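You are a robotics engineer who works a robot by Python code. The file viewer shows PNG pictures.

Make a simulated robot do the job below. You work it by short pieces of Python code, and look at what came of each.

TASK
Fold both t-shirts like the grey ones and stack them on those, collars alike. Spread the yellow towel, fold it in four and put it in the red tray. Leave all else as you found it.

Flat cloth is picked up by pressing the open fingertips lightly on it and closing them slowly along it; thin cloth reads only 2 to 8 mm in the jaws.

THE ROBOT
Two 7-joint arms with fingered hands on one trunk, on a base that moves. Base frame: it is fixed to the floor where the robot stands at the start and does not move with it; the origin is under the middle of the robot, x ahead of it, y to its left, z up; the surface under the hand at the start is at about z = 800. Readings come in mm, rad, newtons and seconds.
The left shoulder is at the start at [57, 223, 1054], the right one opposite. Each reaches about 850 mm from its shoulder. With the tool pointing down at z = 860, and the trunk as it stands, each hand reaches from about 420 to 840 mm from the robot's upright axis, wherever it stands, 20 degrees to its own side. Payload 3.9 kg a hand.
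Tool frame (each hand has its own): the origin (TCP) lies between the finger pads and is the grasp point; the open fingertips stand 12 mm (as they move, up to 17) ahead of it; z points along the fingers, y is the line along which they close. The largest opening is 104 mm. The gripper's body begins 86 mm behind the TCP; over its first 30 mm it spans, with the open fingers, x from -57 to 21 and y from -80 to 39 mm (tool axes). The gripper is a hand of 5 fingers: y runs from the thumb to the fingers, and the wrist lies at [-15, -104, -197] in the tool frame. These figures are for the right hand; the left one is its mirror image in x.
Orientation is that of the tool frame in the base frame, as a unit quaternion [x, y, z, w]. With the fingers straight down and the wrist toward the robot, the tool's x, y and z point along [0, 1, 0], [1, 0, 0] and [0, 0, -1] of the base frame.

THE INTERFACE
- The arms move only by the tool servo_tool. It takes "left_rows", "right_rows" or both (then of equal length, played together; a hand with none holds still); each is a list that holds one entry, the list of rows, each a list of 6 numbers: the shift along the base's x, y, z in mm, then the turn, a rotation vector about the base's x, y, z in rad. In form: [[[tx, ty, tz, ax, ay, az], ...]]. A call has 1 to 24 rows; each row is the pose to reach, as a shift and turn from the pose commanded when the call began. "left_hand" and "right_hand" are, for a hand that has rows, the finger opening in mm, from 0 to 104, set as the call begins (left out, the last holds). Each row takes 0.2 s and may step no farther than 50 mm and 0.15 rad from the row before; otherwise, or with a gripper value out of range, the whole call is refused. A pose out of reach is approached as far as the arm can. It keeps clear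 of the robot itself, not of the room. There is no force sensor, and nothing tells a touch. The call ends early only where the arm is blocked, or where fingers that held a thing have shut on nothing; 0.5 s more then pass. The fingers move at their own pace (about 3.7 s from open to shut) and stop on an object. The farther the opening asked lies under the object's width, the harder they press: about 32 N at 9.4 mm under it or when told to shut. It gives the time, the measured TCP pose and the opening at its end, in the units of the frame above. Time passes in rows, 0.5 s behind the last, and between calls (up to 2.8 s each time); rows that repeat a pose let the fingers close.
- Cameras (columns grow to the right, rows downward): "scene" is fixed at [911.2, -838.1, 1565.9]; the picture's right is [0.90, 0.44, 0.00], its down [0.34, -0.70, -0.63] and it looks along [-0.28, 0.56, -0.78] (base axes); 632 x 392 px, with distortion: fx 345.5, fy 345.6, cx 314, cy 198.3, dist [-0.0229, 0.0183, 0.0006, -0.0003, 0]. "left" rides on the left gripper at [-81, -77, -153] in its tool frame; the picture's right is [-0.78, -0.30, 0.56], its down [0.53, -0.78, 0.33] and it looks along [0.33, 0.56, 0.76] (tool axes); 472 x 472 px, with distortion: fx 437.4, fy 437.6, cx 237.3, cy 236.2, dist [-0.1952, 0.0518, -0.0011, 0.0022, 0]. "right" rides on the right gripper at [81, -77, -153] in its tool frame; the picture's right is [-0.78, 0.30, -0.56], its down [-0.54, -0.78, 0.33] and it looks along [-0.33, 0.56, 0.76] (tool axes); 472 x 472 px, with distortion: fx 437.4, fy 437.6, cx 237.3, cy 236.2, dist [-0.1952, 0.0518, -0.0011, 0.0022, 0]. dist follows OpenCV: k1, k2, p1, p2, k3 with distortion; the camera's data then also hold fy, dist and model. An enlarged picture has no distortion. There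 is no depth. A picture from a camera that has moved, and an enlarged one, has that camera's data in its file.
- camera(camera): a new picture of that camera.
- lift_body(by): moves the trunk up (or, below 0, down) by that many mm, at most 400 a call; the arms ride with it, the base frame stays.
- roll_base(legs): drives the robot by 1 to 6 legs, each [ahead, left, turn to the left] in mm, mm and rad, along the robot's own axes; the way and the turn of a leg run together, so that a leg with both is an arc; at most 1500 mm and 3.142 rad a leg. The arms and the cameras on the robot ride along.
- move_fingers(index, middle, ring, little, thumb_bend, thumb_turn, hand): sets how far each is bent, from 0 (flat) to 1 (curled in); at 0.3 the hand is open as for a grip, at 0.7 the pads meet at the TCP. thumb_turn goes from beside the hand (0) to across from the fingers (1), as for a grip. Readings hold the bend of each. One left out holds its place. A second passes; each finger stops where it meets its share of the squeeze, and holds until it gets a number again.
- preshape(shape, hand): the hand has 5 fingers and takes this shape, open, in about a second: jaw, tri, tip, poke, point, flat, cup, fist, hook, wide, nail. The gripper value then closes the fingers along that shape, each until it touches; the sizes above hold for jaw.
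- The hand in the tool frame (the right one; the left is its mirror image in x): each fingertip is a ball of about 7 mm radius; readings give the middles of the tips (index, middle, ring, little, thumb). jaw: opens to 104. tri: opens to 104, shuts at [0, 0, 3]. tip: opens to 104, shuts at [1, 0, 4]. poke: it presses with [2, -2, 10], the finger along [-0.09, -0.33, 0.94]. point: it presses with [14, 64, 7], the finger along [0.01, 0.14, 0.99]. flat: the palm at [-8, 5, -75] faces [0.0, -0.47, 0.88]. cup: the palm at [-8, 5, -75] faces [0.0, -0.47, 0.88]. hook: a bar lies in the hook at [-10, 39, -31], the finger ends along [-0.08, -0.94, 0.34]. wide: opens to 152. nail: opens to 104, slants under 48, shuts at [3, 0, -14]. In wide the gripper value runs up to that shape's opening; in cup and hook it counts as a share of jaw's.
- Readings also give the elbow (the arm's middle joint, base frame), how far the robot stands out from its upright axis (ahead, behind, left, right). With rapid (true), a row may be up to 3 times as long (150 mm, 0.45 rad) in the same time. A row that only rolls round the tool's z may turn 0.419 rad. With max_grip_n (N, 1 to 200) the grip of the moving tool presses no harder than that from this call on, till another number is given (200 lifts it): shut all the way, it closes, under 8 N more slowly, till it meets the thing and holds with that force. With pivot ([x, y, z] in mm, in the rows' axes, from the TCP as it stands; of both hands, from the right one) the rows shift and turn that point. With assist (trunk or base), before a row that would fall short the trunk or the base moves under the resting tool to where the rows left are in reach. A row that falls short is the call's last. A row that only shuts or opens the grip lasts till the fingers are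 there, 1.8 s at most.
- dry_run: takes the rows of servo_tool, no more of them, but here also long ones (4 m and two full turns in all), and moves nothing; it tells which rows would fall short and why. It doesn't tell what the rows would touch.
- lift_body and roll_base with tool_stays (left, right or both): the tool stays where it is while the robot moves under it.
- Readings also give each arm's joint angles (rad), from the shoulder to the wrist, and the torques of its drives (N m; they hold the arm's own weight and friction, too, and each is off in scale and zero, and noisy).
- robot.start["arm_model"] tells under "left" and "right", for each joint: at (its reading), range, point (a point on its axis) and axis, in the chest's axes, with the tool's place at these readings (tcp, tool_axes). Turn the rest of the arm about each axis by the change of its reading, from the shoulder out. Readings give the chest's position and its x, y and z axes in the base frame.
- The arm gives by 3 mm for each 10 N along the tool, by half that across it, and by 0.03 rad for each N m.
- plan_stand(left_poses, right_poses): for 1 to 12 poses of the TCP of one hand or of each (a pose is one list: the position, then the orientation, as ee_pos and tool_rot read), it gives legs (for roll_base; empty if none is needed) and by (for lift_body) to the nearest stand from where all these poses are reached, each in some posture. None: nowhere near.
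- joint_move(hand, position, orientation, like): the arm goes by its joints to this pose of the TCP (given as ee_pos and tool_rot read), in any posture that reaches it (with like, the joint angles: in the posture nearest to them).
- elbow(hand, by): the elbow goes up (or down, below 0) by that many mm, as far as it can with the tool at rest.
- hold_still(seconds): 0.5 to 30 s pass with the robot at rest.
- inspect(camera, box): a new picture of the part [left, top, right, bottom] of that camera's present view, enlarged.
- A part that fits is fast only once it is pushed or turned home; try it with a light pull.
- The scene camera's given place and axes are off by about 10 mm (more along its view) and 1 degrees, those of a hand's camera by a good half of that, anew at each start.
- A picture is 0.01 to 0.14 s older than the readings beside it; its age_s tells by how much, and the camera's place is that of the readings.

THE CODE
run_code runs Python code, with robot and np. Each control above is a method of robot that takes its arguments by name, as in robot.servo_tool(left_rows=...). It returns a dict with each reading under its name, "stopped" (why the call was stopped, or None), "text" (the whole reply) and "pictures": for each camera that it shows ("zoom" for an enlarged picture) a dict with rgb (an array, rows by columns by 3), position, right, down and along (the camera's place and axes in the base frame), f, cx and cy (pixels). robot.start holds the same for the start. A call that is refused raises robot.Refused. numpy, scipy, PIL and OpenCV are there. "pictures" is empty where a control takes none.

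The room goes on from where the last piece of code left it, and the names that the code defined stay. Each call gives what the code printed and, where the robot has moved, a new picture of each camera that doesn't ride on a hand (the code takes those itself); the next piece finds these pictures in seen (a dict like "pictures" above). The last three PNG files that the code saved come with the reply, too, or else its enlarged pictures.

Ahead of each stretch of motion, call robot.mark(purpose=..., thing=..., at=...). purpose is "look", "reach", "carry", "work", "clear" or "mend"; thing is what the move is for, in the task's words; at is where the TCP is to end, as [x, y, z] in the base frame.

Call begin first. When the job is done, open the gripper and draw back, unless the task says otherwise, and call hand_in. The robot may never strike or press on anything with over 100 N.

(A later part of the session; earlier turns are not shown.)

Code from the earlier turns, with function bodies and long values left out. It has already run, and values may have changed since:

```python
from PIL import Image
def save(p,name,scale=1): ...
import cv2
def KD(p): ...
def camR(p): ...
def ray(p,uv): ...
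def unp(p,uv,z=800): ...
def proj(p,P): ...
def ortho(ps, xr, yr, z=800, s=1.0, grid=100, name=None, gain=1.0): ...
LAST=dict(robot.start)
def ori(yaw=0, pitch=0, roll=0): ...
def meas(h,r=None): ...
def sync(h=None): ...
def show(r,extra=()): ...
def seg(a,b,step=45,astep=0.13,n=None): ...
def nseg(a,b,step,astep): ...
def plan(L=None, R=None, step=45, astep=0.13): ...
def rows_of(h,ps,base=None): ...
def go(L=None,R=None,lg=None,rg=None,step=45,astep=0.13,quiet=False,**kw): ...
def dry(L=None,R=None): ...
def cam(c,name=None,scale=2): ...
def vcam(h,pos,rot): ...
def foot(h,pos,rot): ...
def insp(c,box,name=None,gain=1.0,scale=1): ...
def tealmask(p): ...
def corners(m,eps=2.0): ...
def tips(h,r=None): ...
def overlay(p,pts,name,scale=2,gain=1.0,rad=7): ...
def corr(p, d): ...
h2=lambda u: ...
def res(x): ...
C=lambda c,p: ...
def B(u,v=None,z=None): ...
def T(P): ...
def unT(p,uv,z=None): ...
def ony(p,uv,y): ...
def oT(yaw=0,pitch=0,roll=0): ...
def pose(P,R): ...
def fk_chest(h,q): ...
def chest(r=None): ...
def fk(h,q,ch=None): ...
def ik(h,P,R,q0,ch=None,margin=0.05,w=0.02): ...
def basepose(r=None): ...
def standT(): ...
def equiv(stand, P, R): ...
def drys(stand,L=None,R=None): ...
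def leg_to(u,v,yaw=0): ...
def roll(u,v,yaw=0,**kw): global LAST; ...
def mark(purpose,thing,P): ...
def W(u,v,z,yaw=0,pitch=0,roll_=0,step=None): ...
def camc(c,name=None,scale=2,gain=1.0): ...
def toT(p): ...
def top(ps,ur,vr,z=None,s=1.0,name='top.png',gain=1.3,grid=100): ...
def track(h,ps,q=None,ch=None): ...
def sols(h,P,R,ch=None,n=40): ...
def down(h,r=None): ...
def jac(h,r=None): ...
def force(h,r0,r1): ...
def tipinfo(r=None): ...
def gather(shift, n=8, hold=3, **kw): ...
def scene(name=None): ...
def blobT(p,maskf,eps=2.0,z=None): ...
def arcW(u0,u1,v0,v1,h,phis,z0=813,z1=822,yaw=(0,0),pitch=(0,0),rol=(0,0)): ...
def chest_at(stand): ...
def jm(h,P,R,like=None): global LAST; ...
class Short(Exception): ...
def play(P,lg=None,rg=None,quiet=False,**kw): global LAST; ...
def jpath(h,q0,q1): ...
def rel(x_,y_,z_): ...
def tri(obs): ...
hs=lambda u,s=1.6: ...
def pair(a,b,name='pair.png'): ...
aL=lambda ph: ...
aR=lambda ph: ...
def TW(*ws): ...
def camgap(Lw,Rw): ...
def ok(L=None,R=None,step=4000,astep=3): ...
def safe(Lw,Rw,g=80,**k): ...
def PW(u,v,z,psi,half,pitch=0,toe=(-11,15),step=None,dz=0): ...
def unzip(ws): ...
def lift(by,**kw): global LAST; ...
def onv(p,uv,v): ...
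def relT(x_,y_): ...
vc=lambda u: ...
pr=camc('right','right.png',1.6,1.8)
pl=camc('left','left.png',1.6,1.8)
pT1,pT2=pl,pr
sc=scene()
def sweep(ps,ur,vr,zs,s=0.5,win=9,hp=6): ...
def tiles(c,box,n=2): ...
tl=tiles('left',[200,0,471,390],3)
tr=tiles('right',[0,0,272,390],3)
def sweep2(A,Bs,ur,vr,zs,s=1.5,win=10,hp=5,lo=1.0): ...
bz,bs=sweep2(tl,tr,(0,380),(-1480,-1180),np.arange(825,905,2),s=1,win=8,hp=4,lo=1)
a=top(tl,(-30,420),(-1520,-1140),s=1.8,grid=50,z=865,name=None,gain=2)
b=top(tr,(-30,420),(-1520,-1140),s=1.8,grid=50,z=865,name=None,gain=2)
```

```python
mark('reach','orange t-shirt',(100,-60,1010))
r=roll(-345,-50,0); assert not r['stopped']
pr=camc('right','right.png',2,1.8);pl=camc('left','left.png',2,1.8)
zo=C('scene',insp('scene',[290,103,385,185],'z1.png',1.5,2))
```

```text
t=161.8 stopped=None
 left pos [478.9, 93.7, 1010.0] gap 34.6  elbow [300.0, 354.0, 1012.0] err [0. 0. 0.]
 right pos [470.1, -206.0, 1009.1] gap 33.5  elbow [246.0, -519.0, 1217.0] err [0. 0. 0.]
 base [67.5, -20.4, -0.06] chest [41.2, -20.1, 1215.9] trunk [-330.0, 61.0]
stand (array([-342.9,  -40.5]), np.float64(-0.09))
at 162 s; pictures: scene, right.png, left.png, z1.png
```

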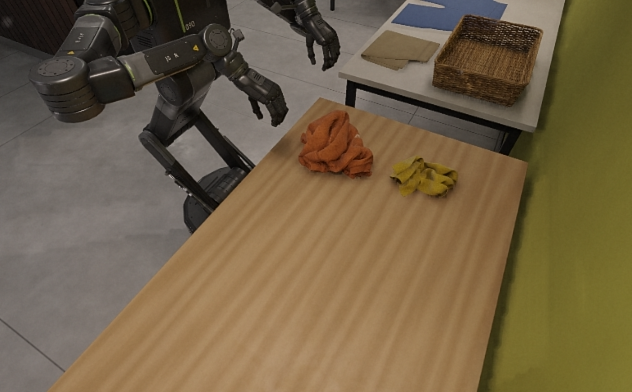

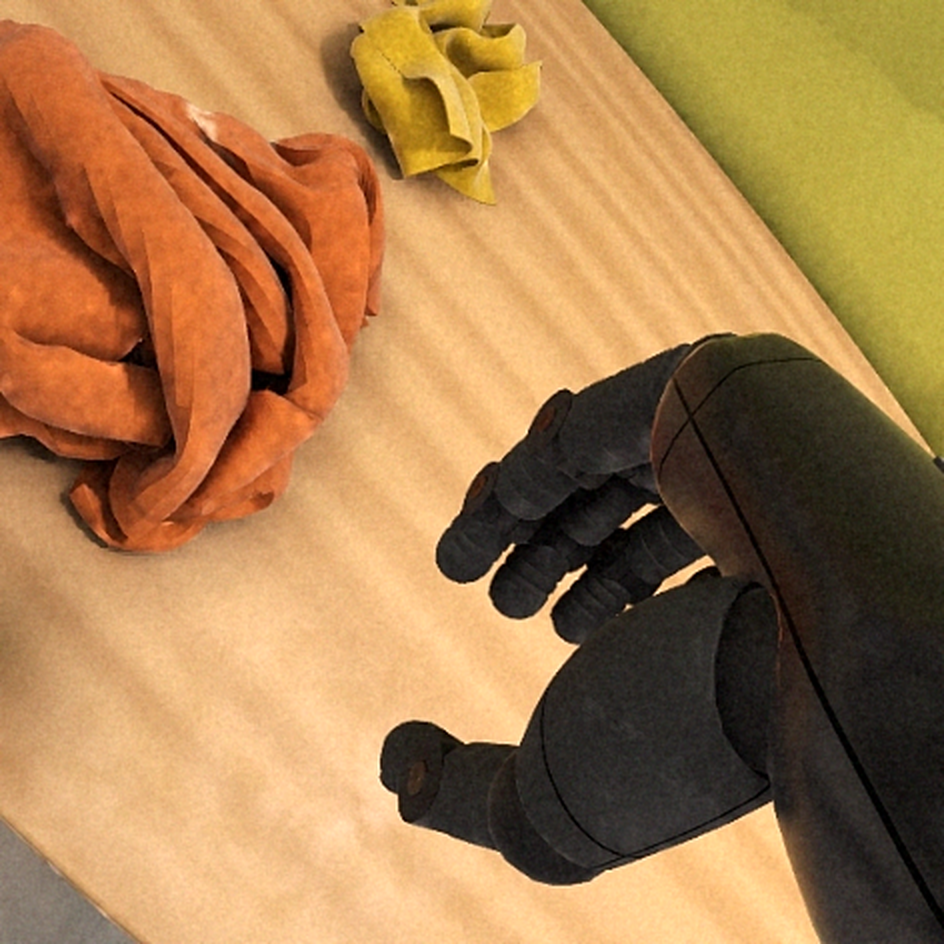

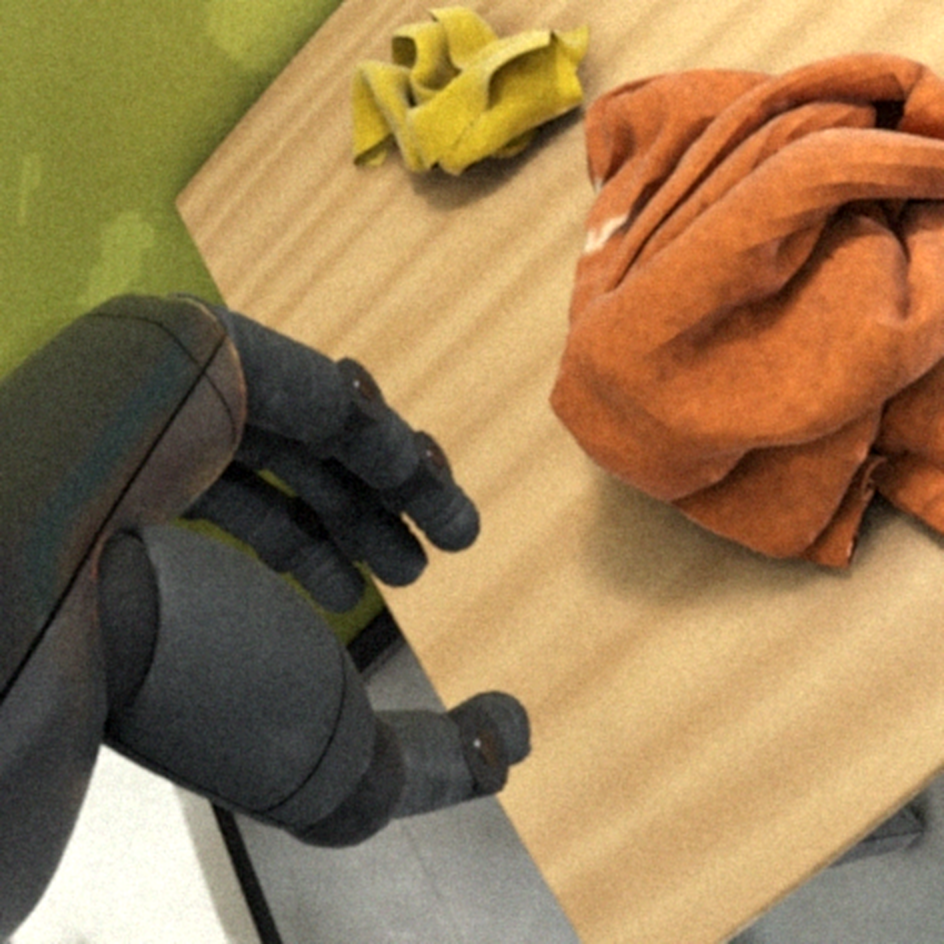

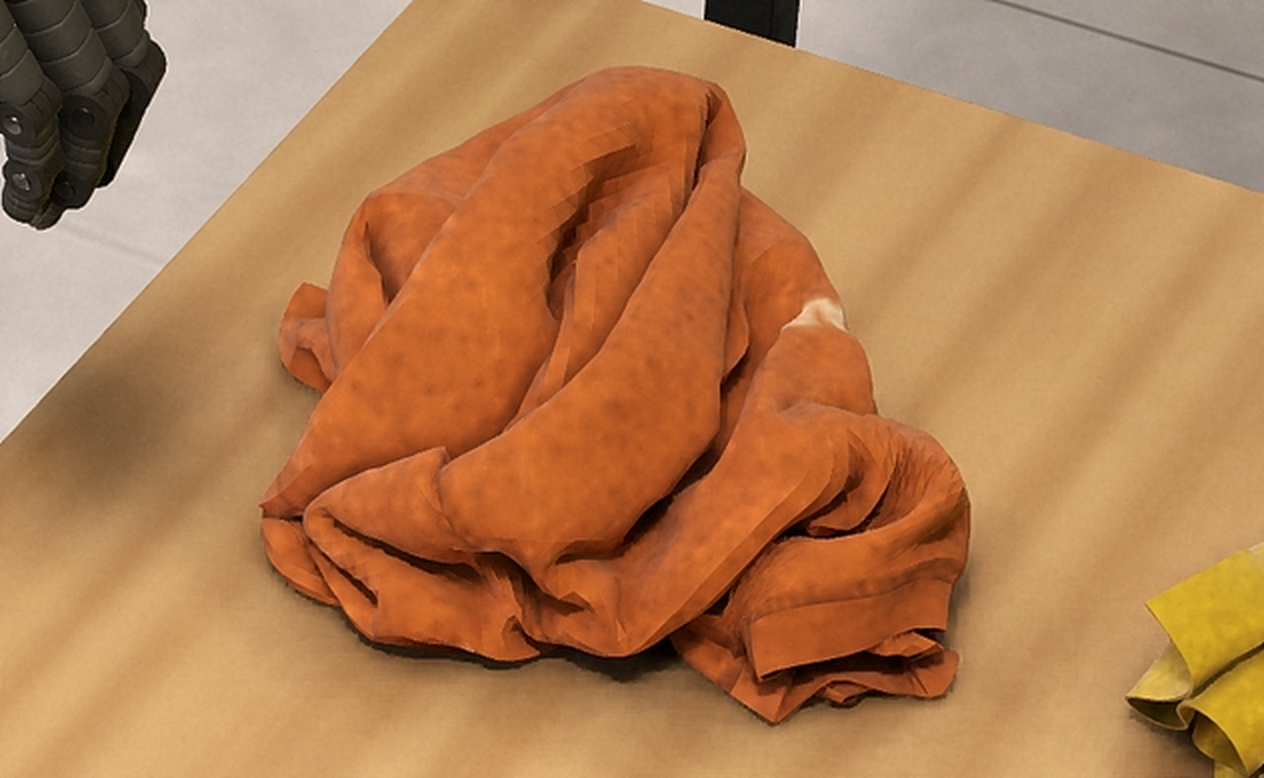

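```python
z1=C('scene',insp('scene',[335,145,385,183],'z1.png',1.7,2))
z2=C('left',insp('left',[370,185,471,300],'z2.png',2.2,2))
z3=C('right',insp('right',[0,165,170,290],'z3.png',2.0,2))
```

```text
at 162 s; pictures: z1.png, z2.png, z3.png
```

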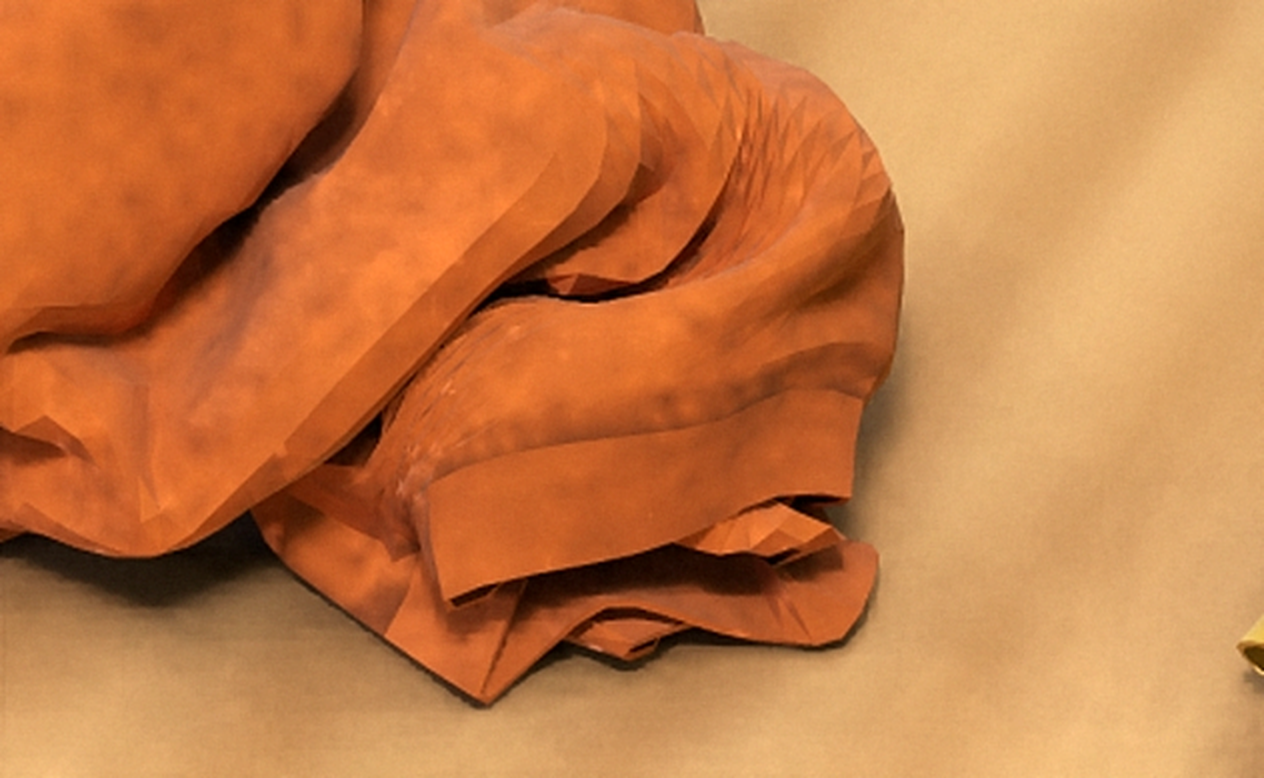

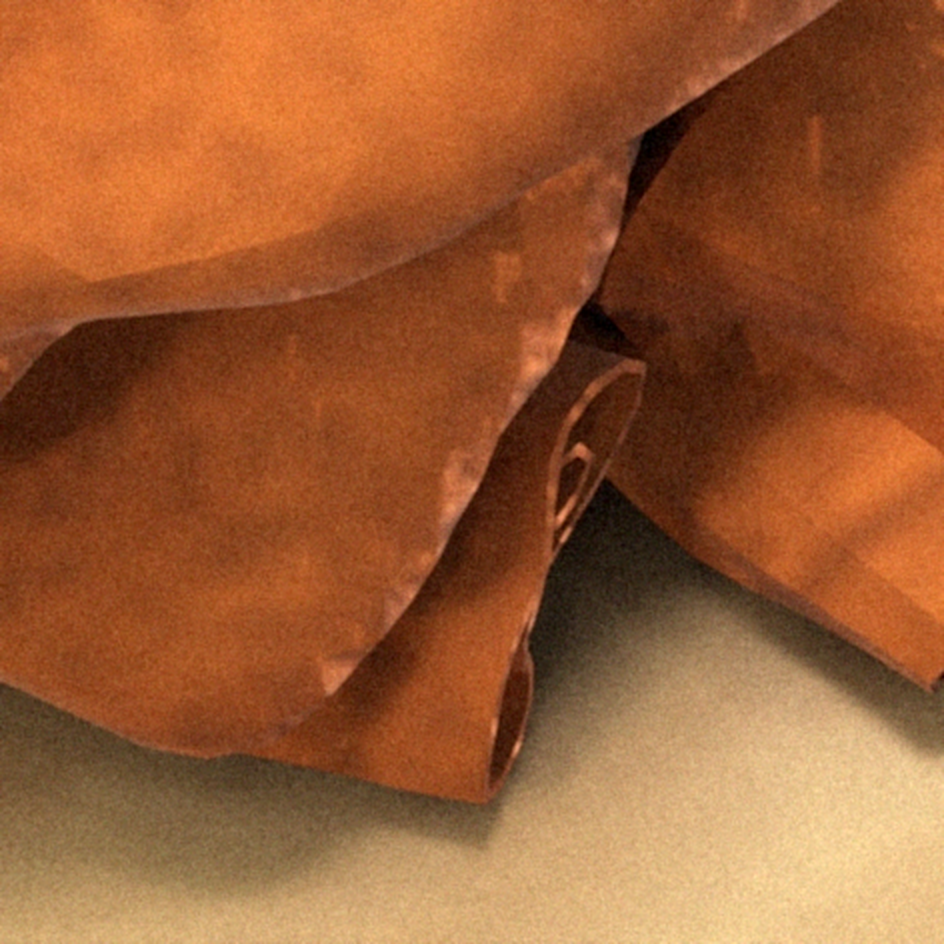

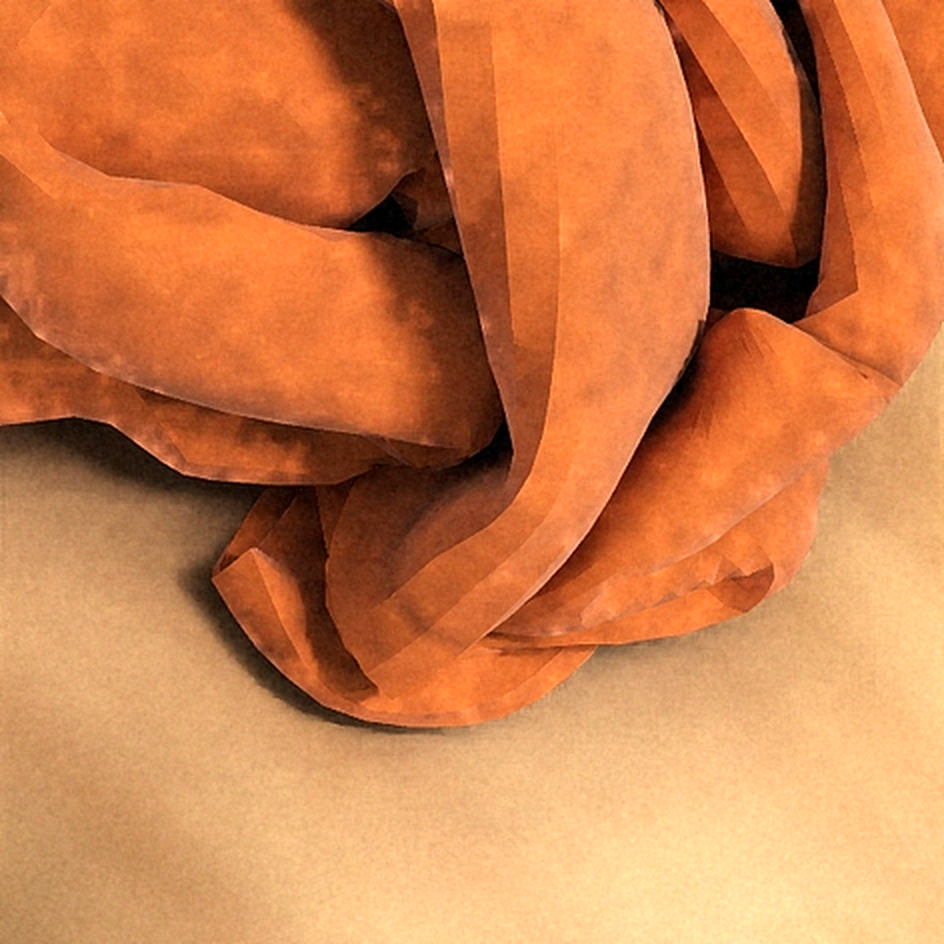

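```python
print(unT(z1,h2([(485,705),(870,640),(260,520)]),802).round())
for z_ in(815,830,845,860): print(z_,unT(z1,h2([(450,600),(850,497),(430,488),(865,400),(640,350),(900,220)]),z_)[:,:2].round().tolist())
def epi(pa,ua,pb,zs,scale=2):
    for z_ in zs:
        P=unp(pa,[ua],z_); print(z_,T(P)[0,:2].round(),((proj(pb,P)[0]+.5)*scale).round())
epi(z1,h2((450,600)),pr,(815,830,845,860)); print(); epi(z1,h2((850,497)),pr,(815,830,845,860))
z3=C('right',insp('right',[120,55,210,185],'z3.png',2.0,2))
pts=np.vstack([unp(z1,[h2(u)],z_) for u in((450,600),(850,497)) for z_ in(810,825,840,855)])
overlay(z3,pts,'z3.png',2,2,rad=1.5);
print('cabinet',unT(scene(),[(120,87),(170,58),(0,52)],0).round())
```

```text
[[ 296. -123.  802.]
 [ 341.  -83.  802.]
 [ 250. -104.  802.]]
815 [[287.0, -117.0], [330.0, -69.0], [274.0, -97.0], [324.0, -49.0], [290.0, -55.0], [314.0, -10.0]]
830 [[292.0, -131.0], [335.0, -84.0], [279.0, -111.0], [329.0, -64.0], [295.0, -70.0], [318.0, -26.0]]
845 [[297.0, -144.0], [339.0, -98.0], [285.0, -125.0], [333.0, -79.0], [300.0, -85.0], [323.0, -41.0]]
860 [[302.0, -158.0], [343.0, -113.0], [290.0, -139.0], [337.0, -94.0], [305.0, -100.0], [327.0, -57.0]]
815 [ 287. -117.] [367. 313.]
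830 [ 292. -131.] [403. 314.]
845 [ 297. -144.] [440. 315.]
860 [ 302. -158.] [479. 317.]

815 [330. -69.] [356. 213.]
830 [335. -84.] [390. 215.]
845 [339. -98.] [426. 216.]
860 [ 343. -113.] [462. 218.]
cabinet [[-2088.   620.     0.]
 [-2058.  1167.     0.]
 [-3561.   500.     0.]]
at 162 s; pictures: z3.png
```

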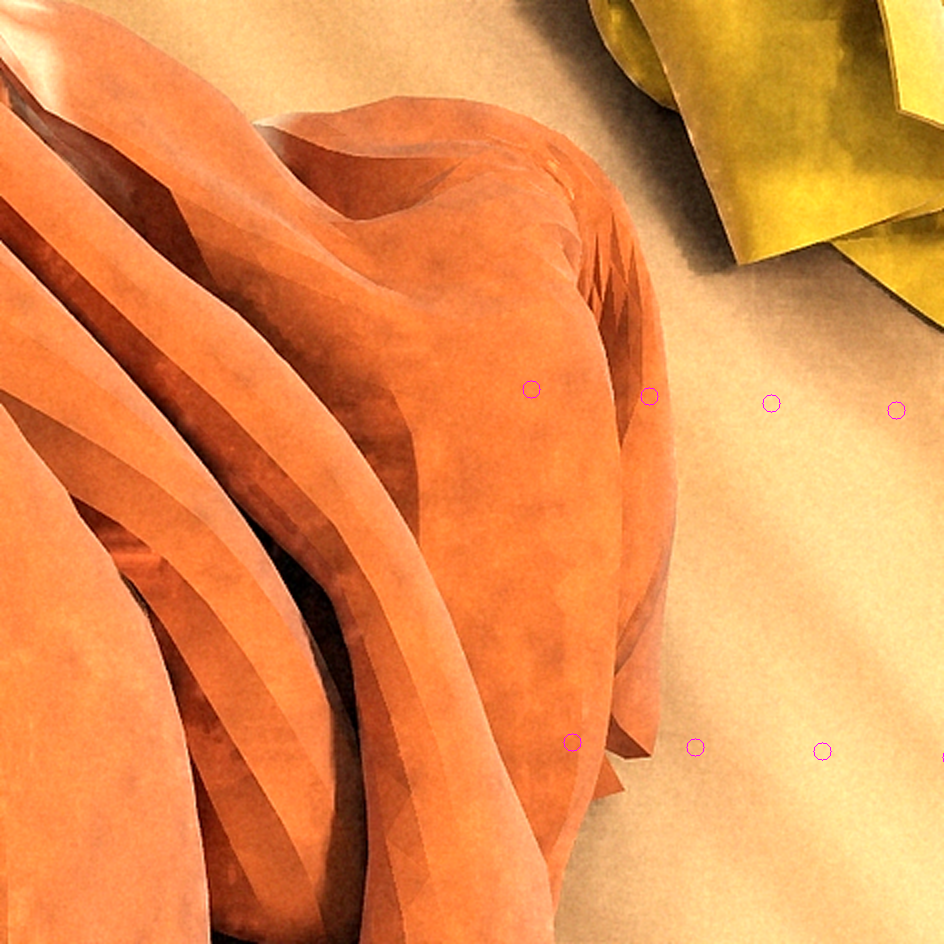

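```python
mark('reach','orange t-shirt',(303,-82,818))
Rw=[W(270,-120,930,45),W(303,-82,880,52),W(303,-82,818,52,step=14)]
Lw=[W(90,170,1030,-15),W(100,200,1040,-15),W(100,200,1040,-15)]
assert safe(Lw,Rw)
go(L=Lw[:2],R=Rw[:2],rg=80,lg=90)
pr=camc('right'); t=tips('right').copy(); t[:,2]=810; overlay(pr,t,'right.png',2,1.8)
insp('scene',[300,100,420,200],'z1.png',1.5,2);
```

```text
t=163.9 stopped=None
 left pos [524.4, 195.1, 1040.1] gap 90.0  elbow [272.0, 427.0, 1057.0] err [0.7 1.3 0.1]
 right pos [710.5, -98.4, 880.4] gap 80.3  elbow [378.0, -310.0, 1134.0] err [0.7 1.2 0.4]
 base [67.5, -20.4, -0.06] chest [42.7, -17.7, 1215.8] trunk [-330.0, 61.0]
at 164 s; pictures: scene, right.png, z1.png
```

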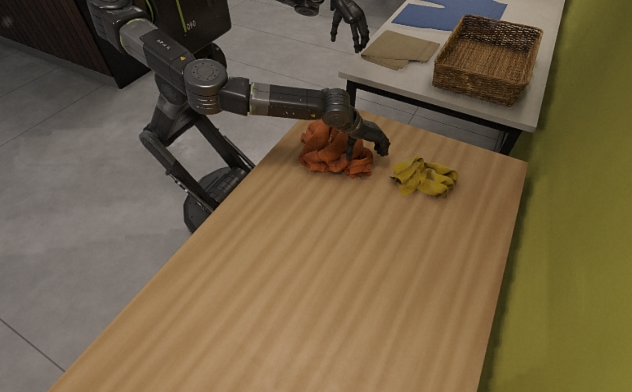

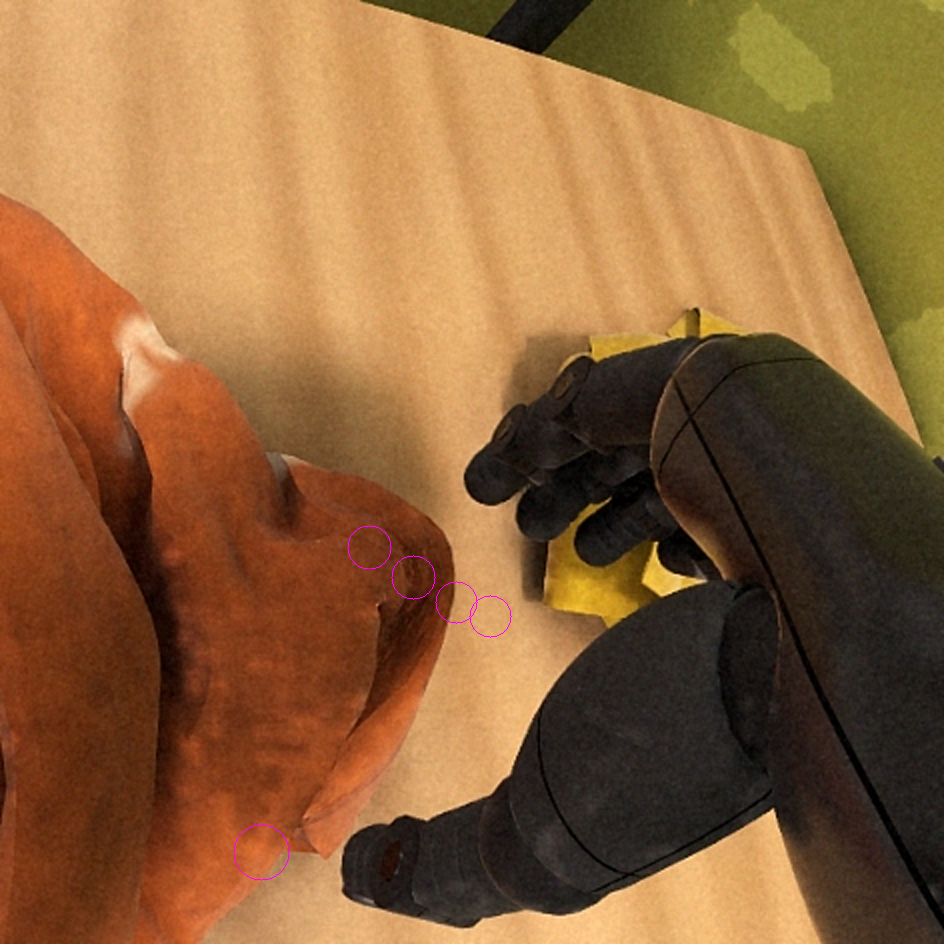

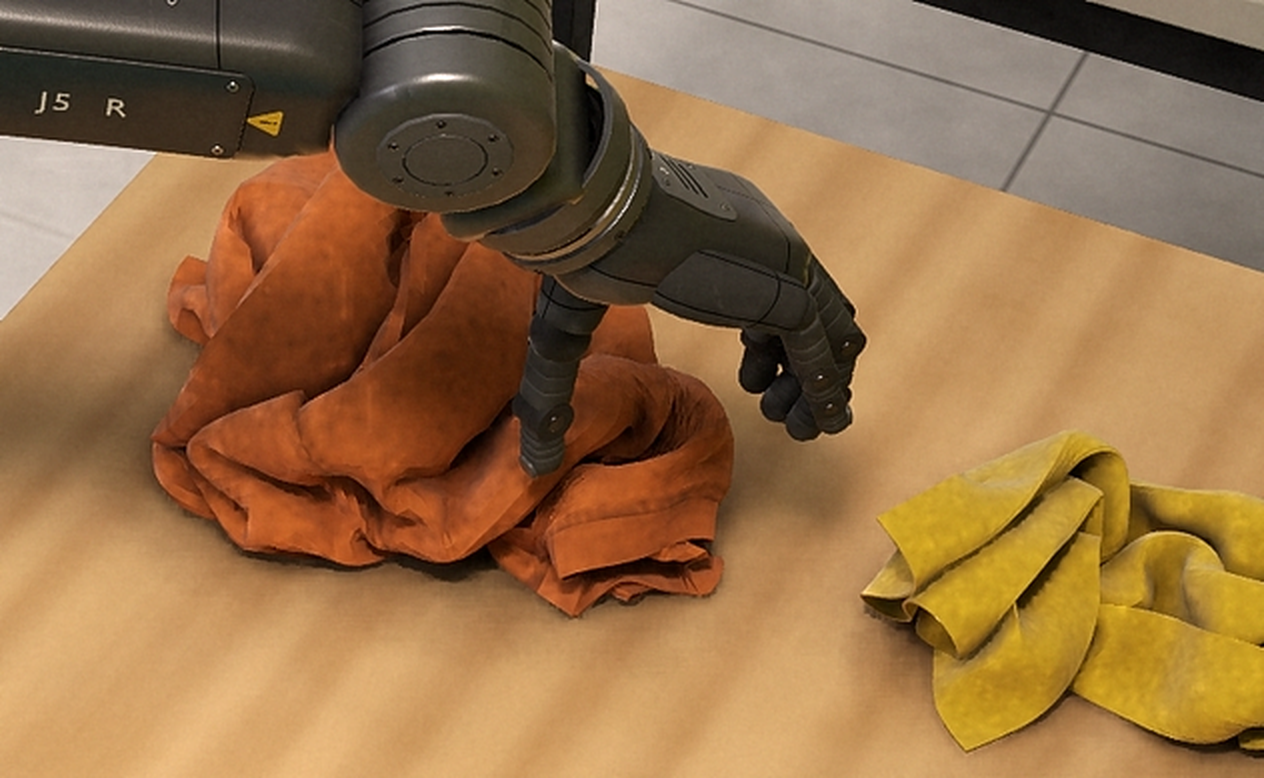

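```python
go(R=[W(309,-87,840,52),W(309,-87,816,52,step=8)],step=20,quiet=True); tipinfo()
r=gather({'right':0},n=12,hold=4,quiet=True); tipinfo()
mark('work','orange t-shirt',(250,-350,1600))
go(R=[W(305,-90,850,52,step=17),W(270,-130,1010,40,15)],step=35)
pr=camc('right','right.png',1.6,1.8)
insp('scene',[260,60,440,220],'z1.png',1.5,2);
```

```text
left tcp [ 100.3  202.1 1039.6] tips z [1028.6 1029.  1033.  1049.3 1030.4] bend [0.35, 0.36, 0.36, 0.36, 0.36, 0.98] gap 90.0 tq [11.44, 4.93, 5.57, 1.55, -0.39, 0.75, -0.06]
right tcp [309.6 -86.9 817.1] tips z [805.5 806.  810.3 825.1 807.3] bend [0.39, 0.39, 0.39, 0.39, 0.38, 0.99] gap 80.3 tq [19.84, -1.59, 3.06, 1.48, 0.51, 0.37, -0.05]
left tcp [ 100.2  202.2 1039.6] tips z [1028.6 1029.  1033.  1049.3 1030.4] bend [0.35, 0.36, 0.36, 0.36, 0.36, 0.98] gap 90.0 tq [11.83, 5.43, 5.9, 1.27, -0.41, 0.81, -0.03]
right tcp [309.4 -86.7 817.6] tips z [804.9 805.5 811.  822.7 806.8] bend [0.68, 0.7, 0.72, 0.72, 0.7, 1.0] gap 0.0 tq [18.67, -1.55, 2.38, 0.78, 0.28, 0.3, -0.07]
t=174.7 stopped=None
 left pos [523.7, 195.0, 1039.8] gap 90.0  elbow [271.0, 427.0, 1057.0] err [ 0.   1.2 -0.2]
 right pos [673.7, -146.5, 1011.6] gap 0.0  elbow [327.0, -444.0, 1192.0] err [-0.4 -0.9  1.6]
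 base [67.5, -20.4, -0.06] chest [41.8, -18.8, 1215.6] trunk [-330.0, 61.0]
at 175 s; pictures: scene, right.png, z1.png
```

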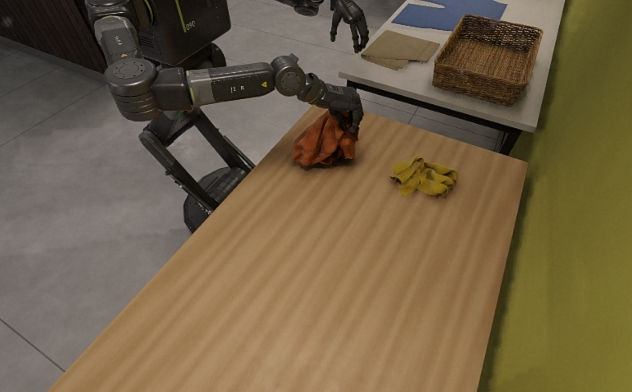

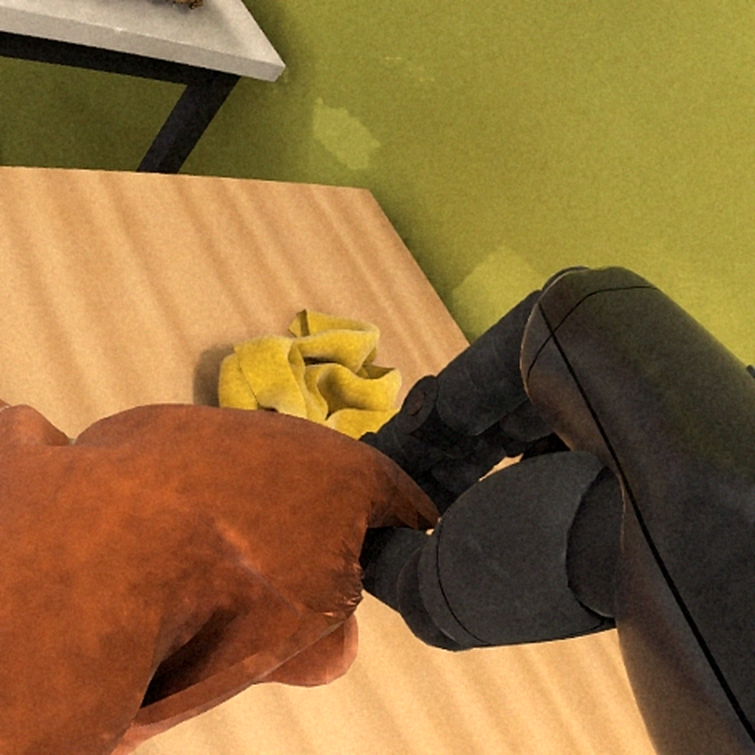

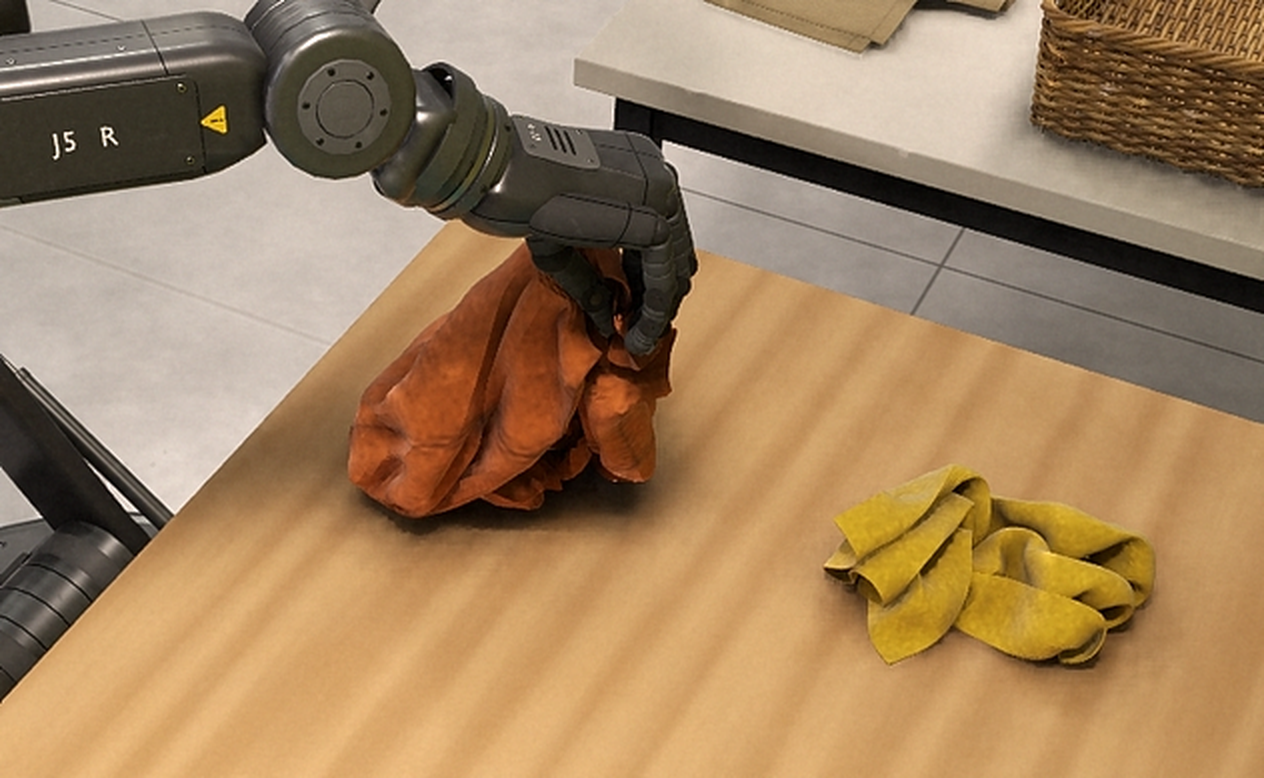

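```python
print(LAST['right_joint angles'],LAST['left_joint angles'])
Rw=[W(265,-140,1200,30,40),W(260,-140,1400,20,60),W(255,-140,1560,20,70)]
assert ok(R=Rw)
q,w=track('right',plan(R=Rw)['right']); print(q,w)
go(R=Rw,step=42)
print(LAST['right_joint angles'])
r=roll(-345,-330,0); assert not r['stopped']
insp('scene',[130,0,430,280],'z1.png',1.5,2);
pl=camc('left','left.png',1.6,1.8)
```

```text
[1.499, 0.66, -1.562, 1.477, 1.344, -0.616, 0.208] [0.737, 0.826, -0.389, 2.142, 0.937, -1.676, 0.49]
[ 1.98  0.57 -1.1   1.46  0.66 -0.75  0.87] 0.009750492152863707
t=179.0 stopped=None
 left pos [523.9, 195.4, 1039.8] gap 90.0  elbow [270.0, 427.0, 1057.0] err [ 0.2  1.6 -0.2]
 right pos [657.6, -154.0, 1560.9] gap 0.0  elbow [319.0, -420.0, 1332.0] err [-0.9  0.7  0.9]
 base [67.5, -20.4, -0.06] chest [41.9, -18.3, 1216.4] trunk [-330.0, 61.0]
[1.967, 0.569, -1.077, 1.471, 0.66, -0.77, 0.86]
t=181.7 stopped=None
 left pos [505.7, -92.6, 1039.6] gap 90.0  elbow [252.0, 140.0, 1058.0] err [0. 0. 0.]
 right pos [640.0, -442.4, 1560.6] gap 0.0  elbow [302.0, -708.0, 1331.0] err [0. 0. 0.]
 base [51.2, -309.1, -0.057] chest [23.9, -307.0, 1216.4] trunk [-331.0, 61.0]
stand (array([-342.3, -329.7]), np.float64(0.09))
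at 183 s; pictures: scene, z1.png, left.png
```

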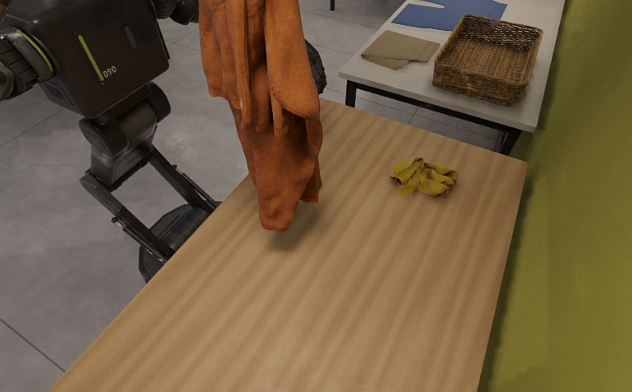

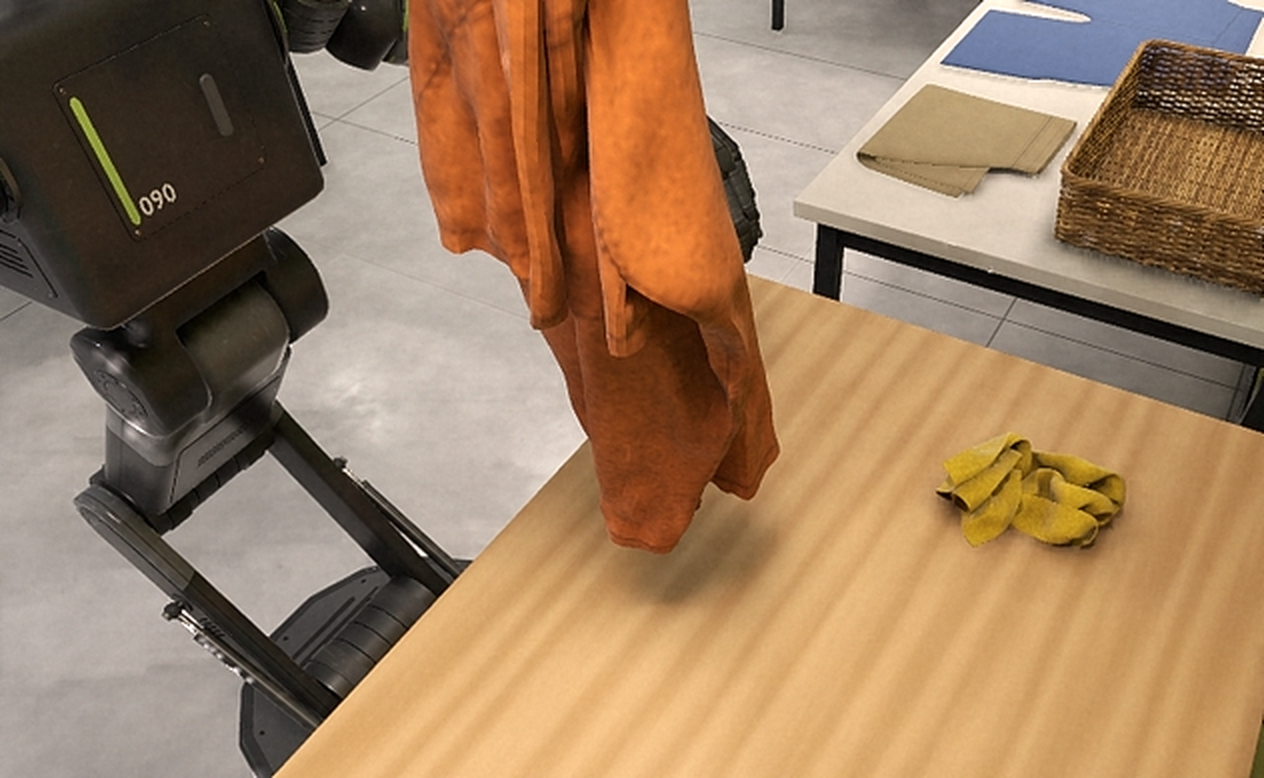

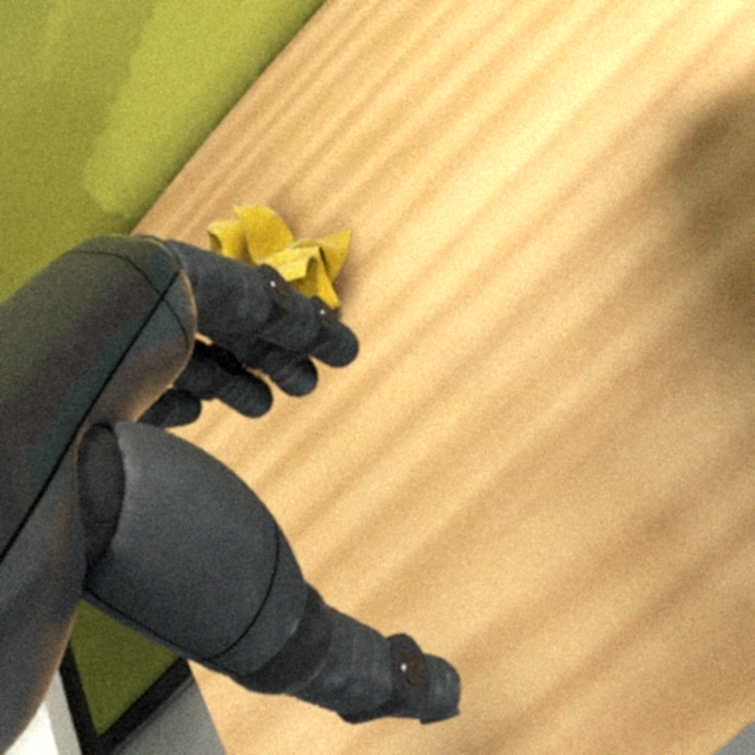

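```python
za=C('scene',insp('scene',[240,150,335,240],'z1.png',1.9,2))
zb=C('scene',insp('scene',[195,50,330,160],'z2.png',1.6,2))
zc=C('scene',insp('scene',[190,0,330,90],'z3.png',1.6,2))
sc=scene(); print(onv(sc,[(278,231),(262,227),(310,203),(321,185)],-428).round(), T(meas('right')[0]))
```

```text
[[ 229. -428.  871.]
 [ 178. -428.  854.]
 [ 323. -428. 1036.]
 [ 347. -428. 1103.]] [ 253.34 -428.32 1560.6 ]
at 187 s; pictures: z1.png, z2.png, z3.png
```

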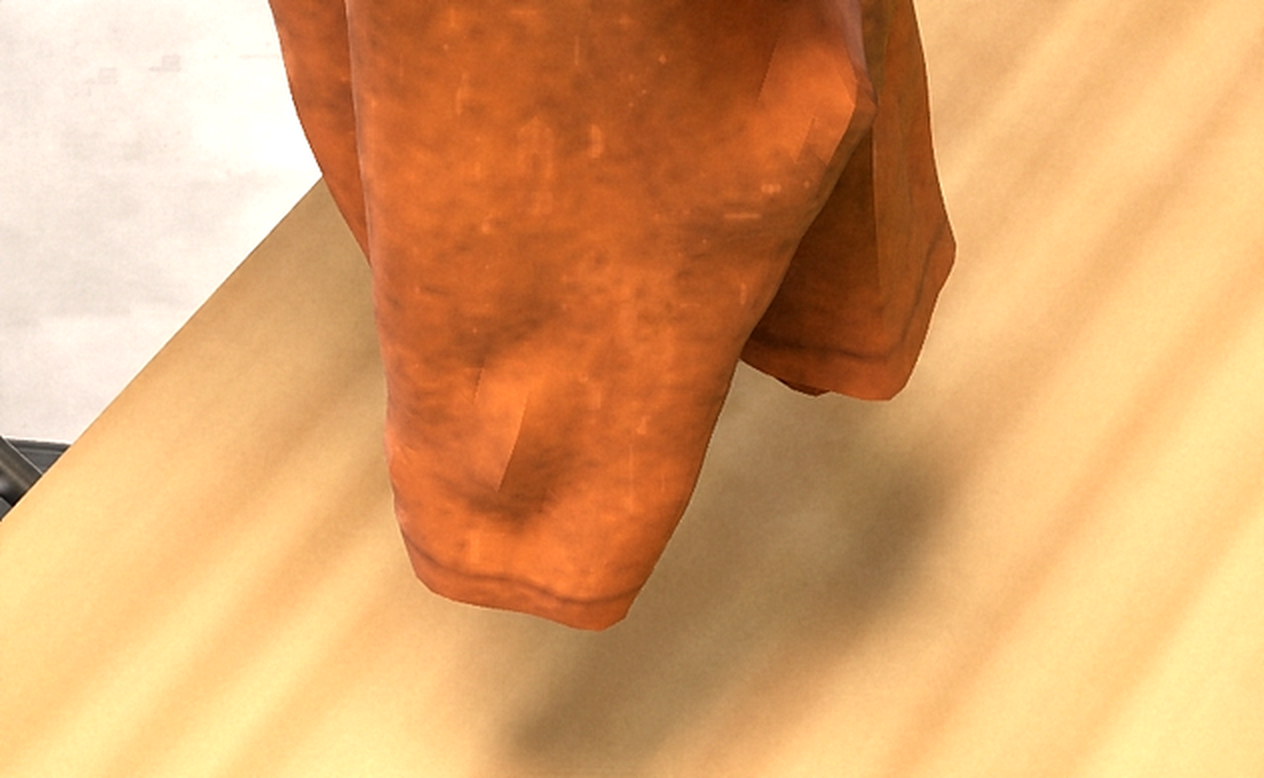

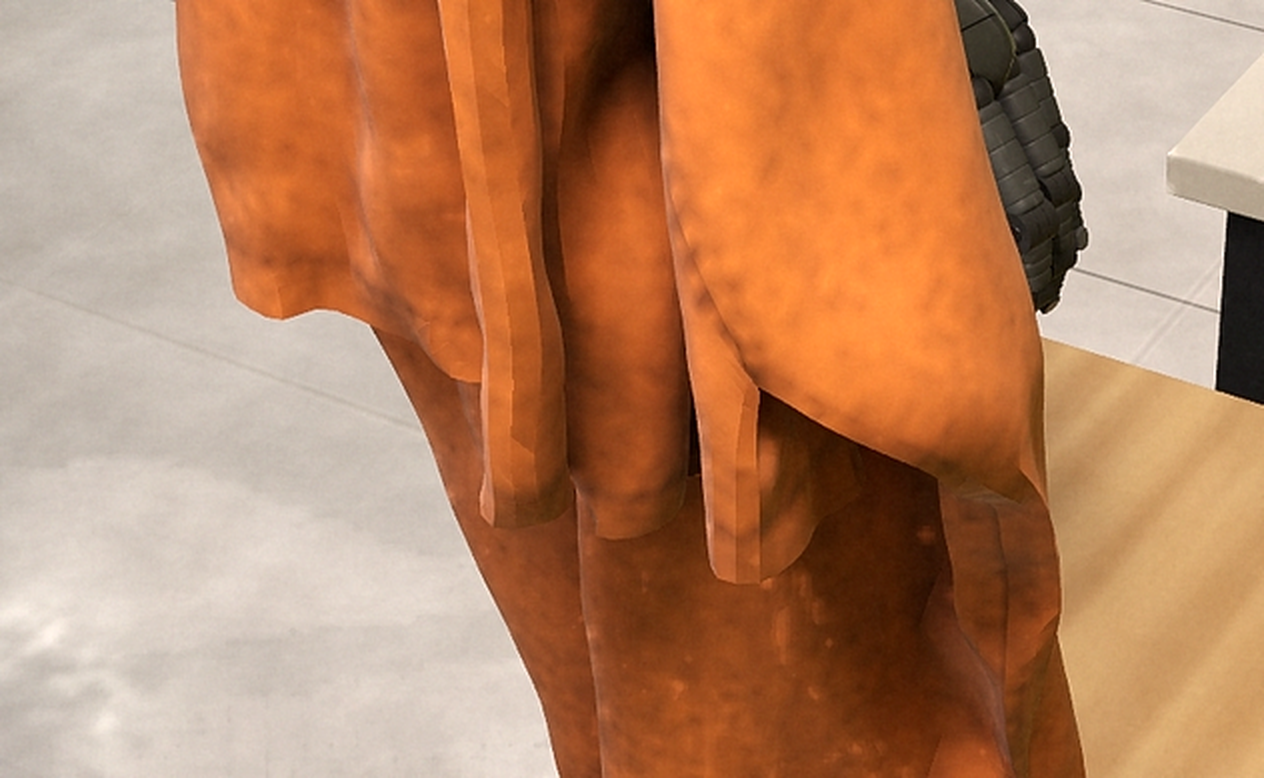

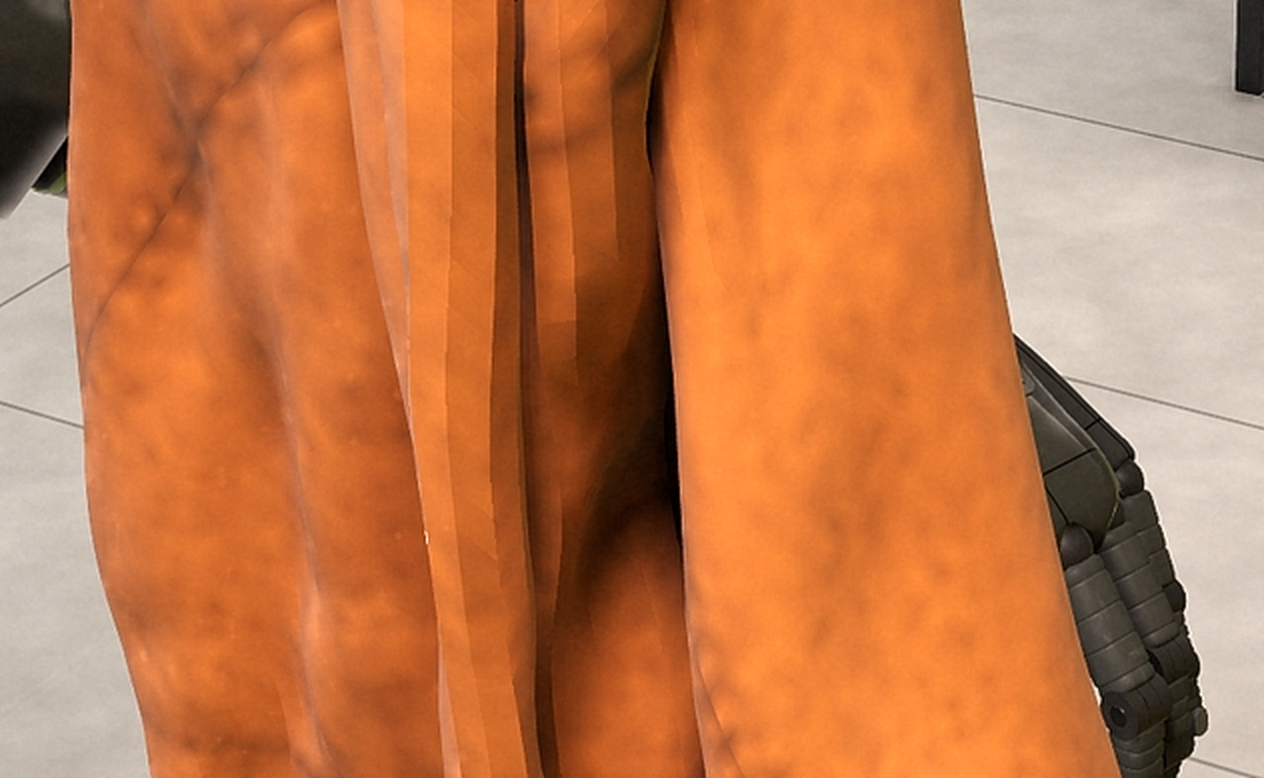

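```python
mark('reach','orange t-shirt',(130,-140,1320))
Lw=[W(110,-110,1180,-35,25),W(120,-130,1320,-53,45)]
assert ok(L=Lw)
go(L=Lw)
pl=camc('left','left.png',2,1.8); pr=camc('right','right.png',1.6,1.8)
print(LAST['left_joint angles'])
```

```text
t=190.6 stopped=None
 left pos [523.6, -137.5, 1320.0] gap 90.0  elbow [315.0, 108.0, 1107.0] err [-0.7 -0.7  0. ]
 right pos [640.0, -441.1, 1560.8] gap 0.0  elbow [301.0, -708.0, 1332.0] err [0.  1.3 0.2]
 base [51.2, -309.1, -0.057] chest [24.1, -306.2, 1216.9] trunk [-331.0, 61.0]
[1.059, 0.688, -0.033, 1.881, 1.557, -1.349, -0.105]
at 191 s; pictures: scene, left.png, right.png
```

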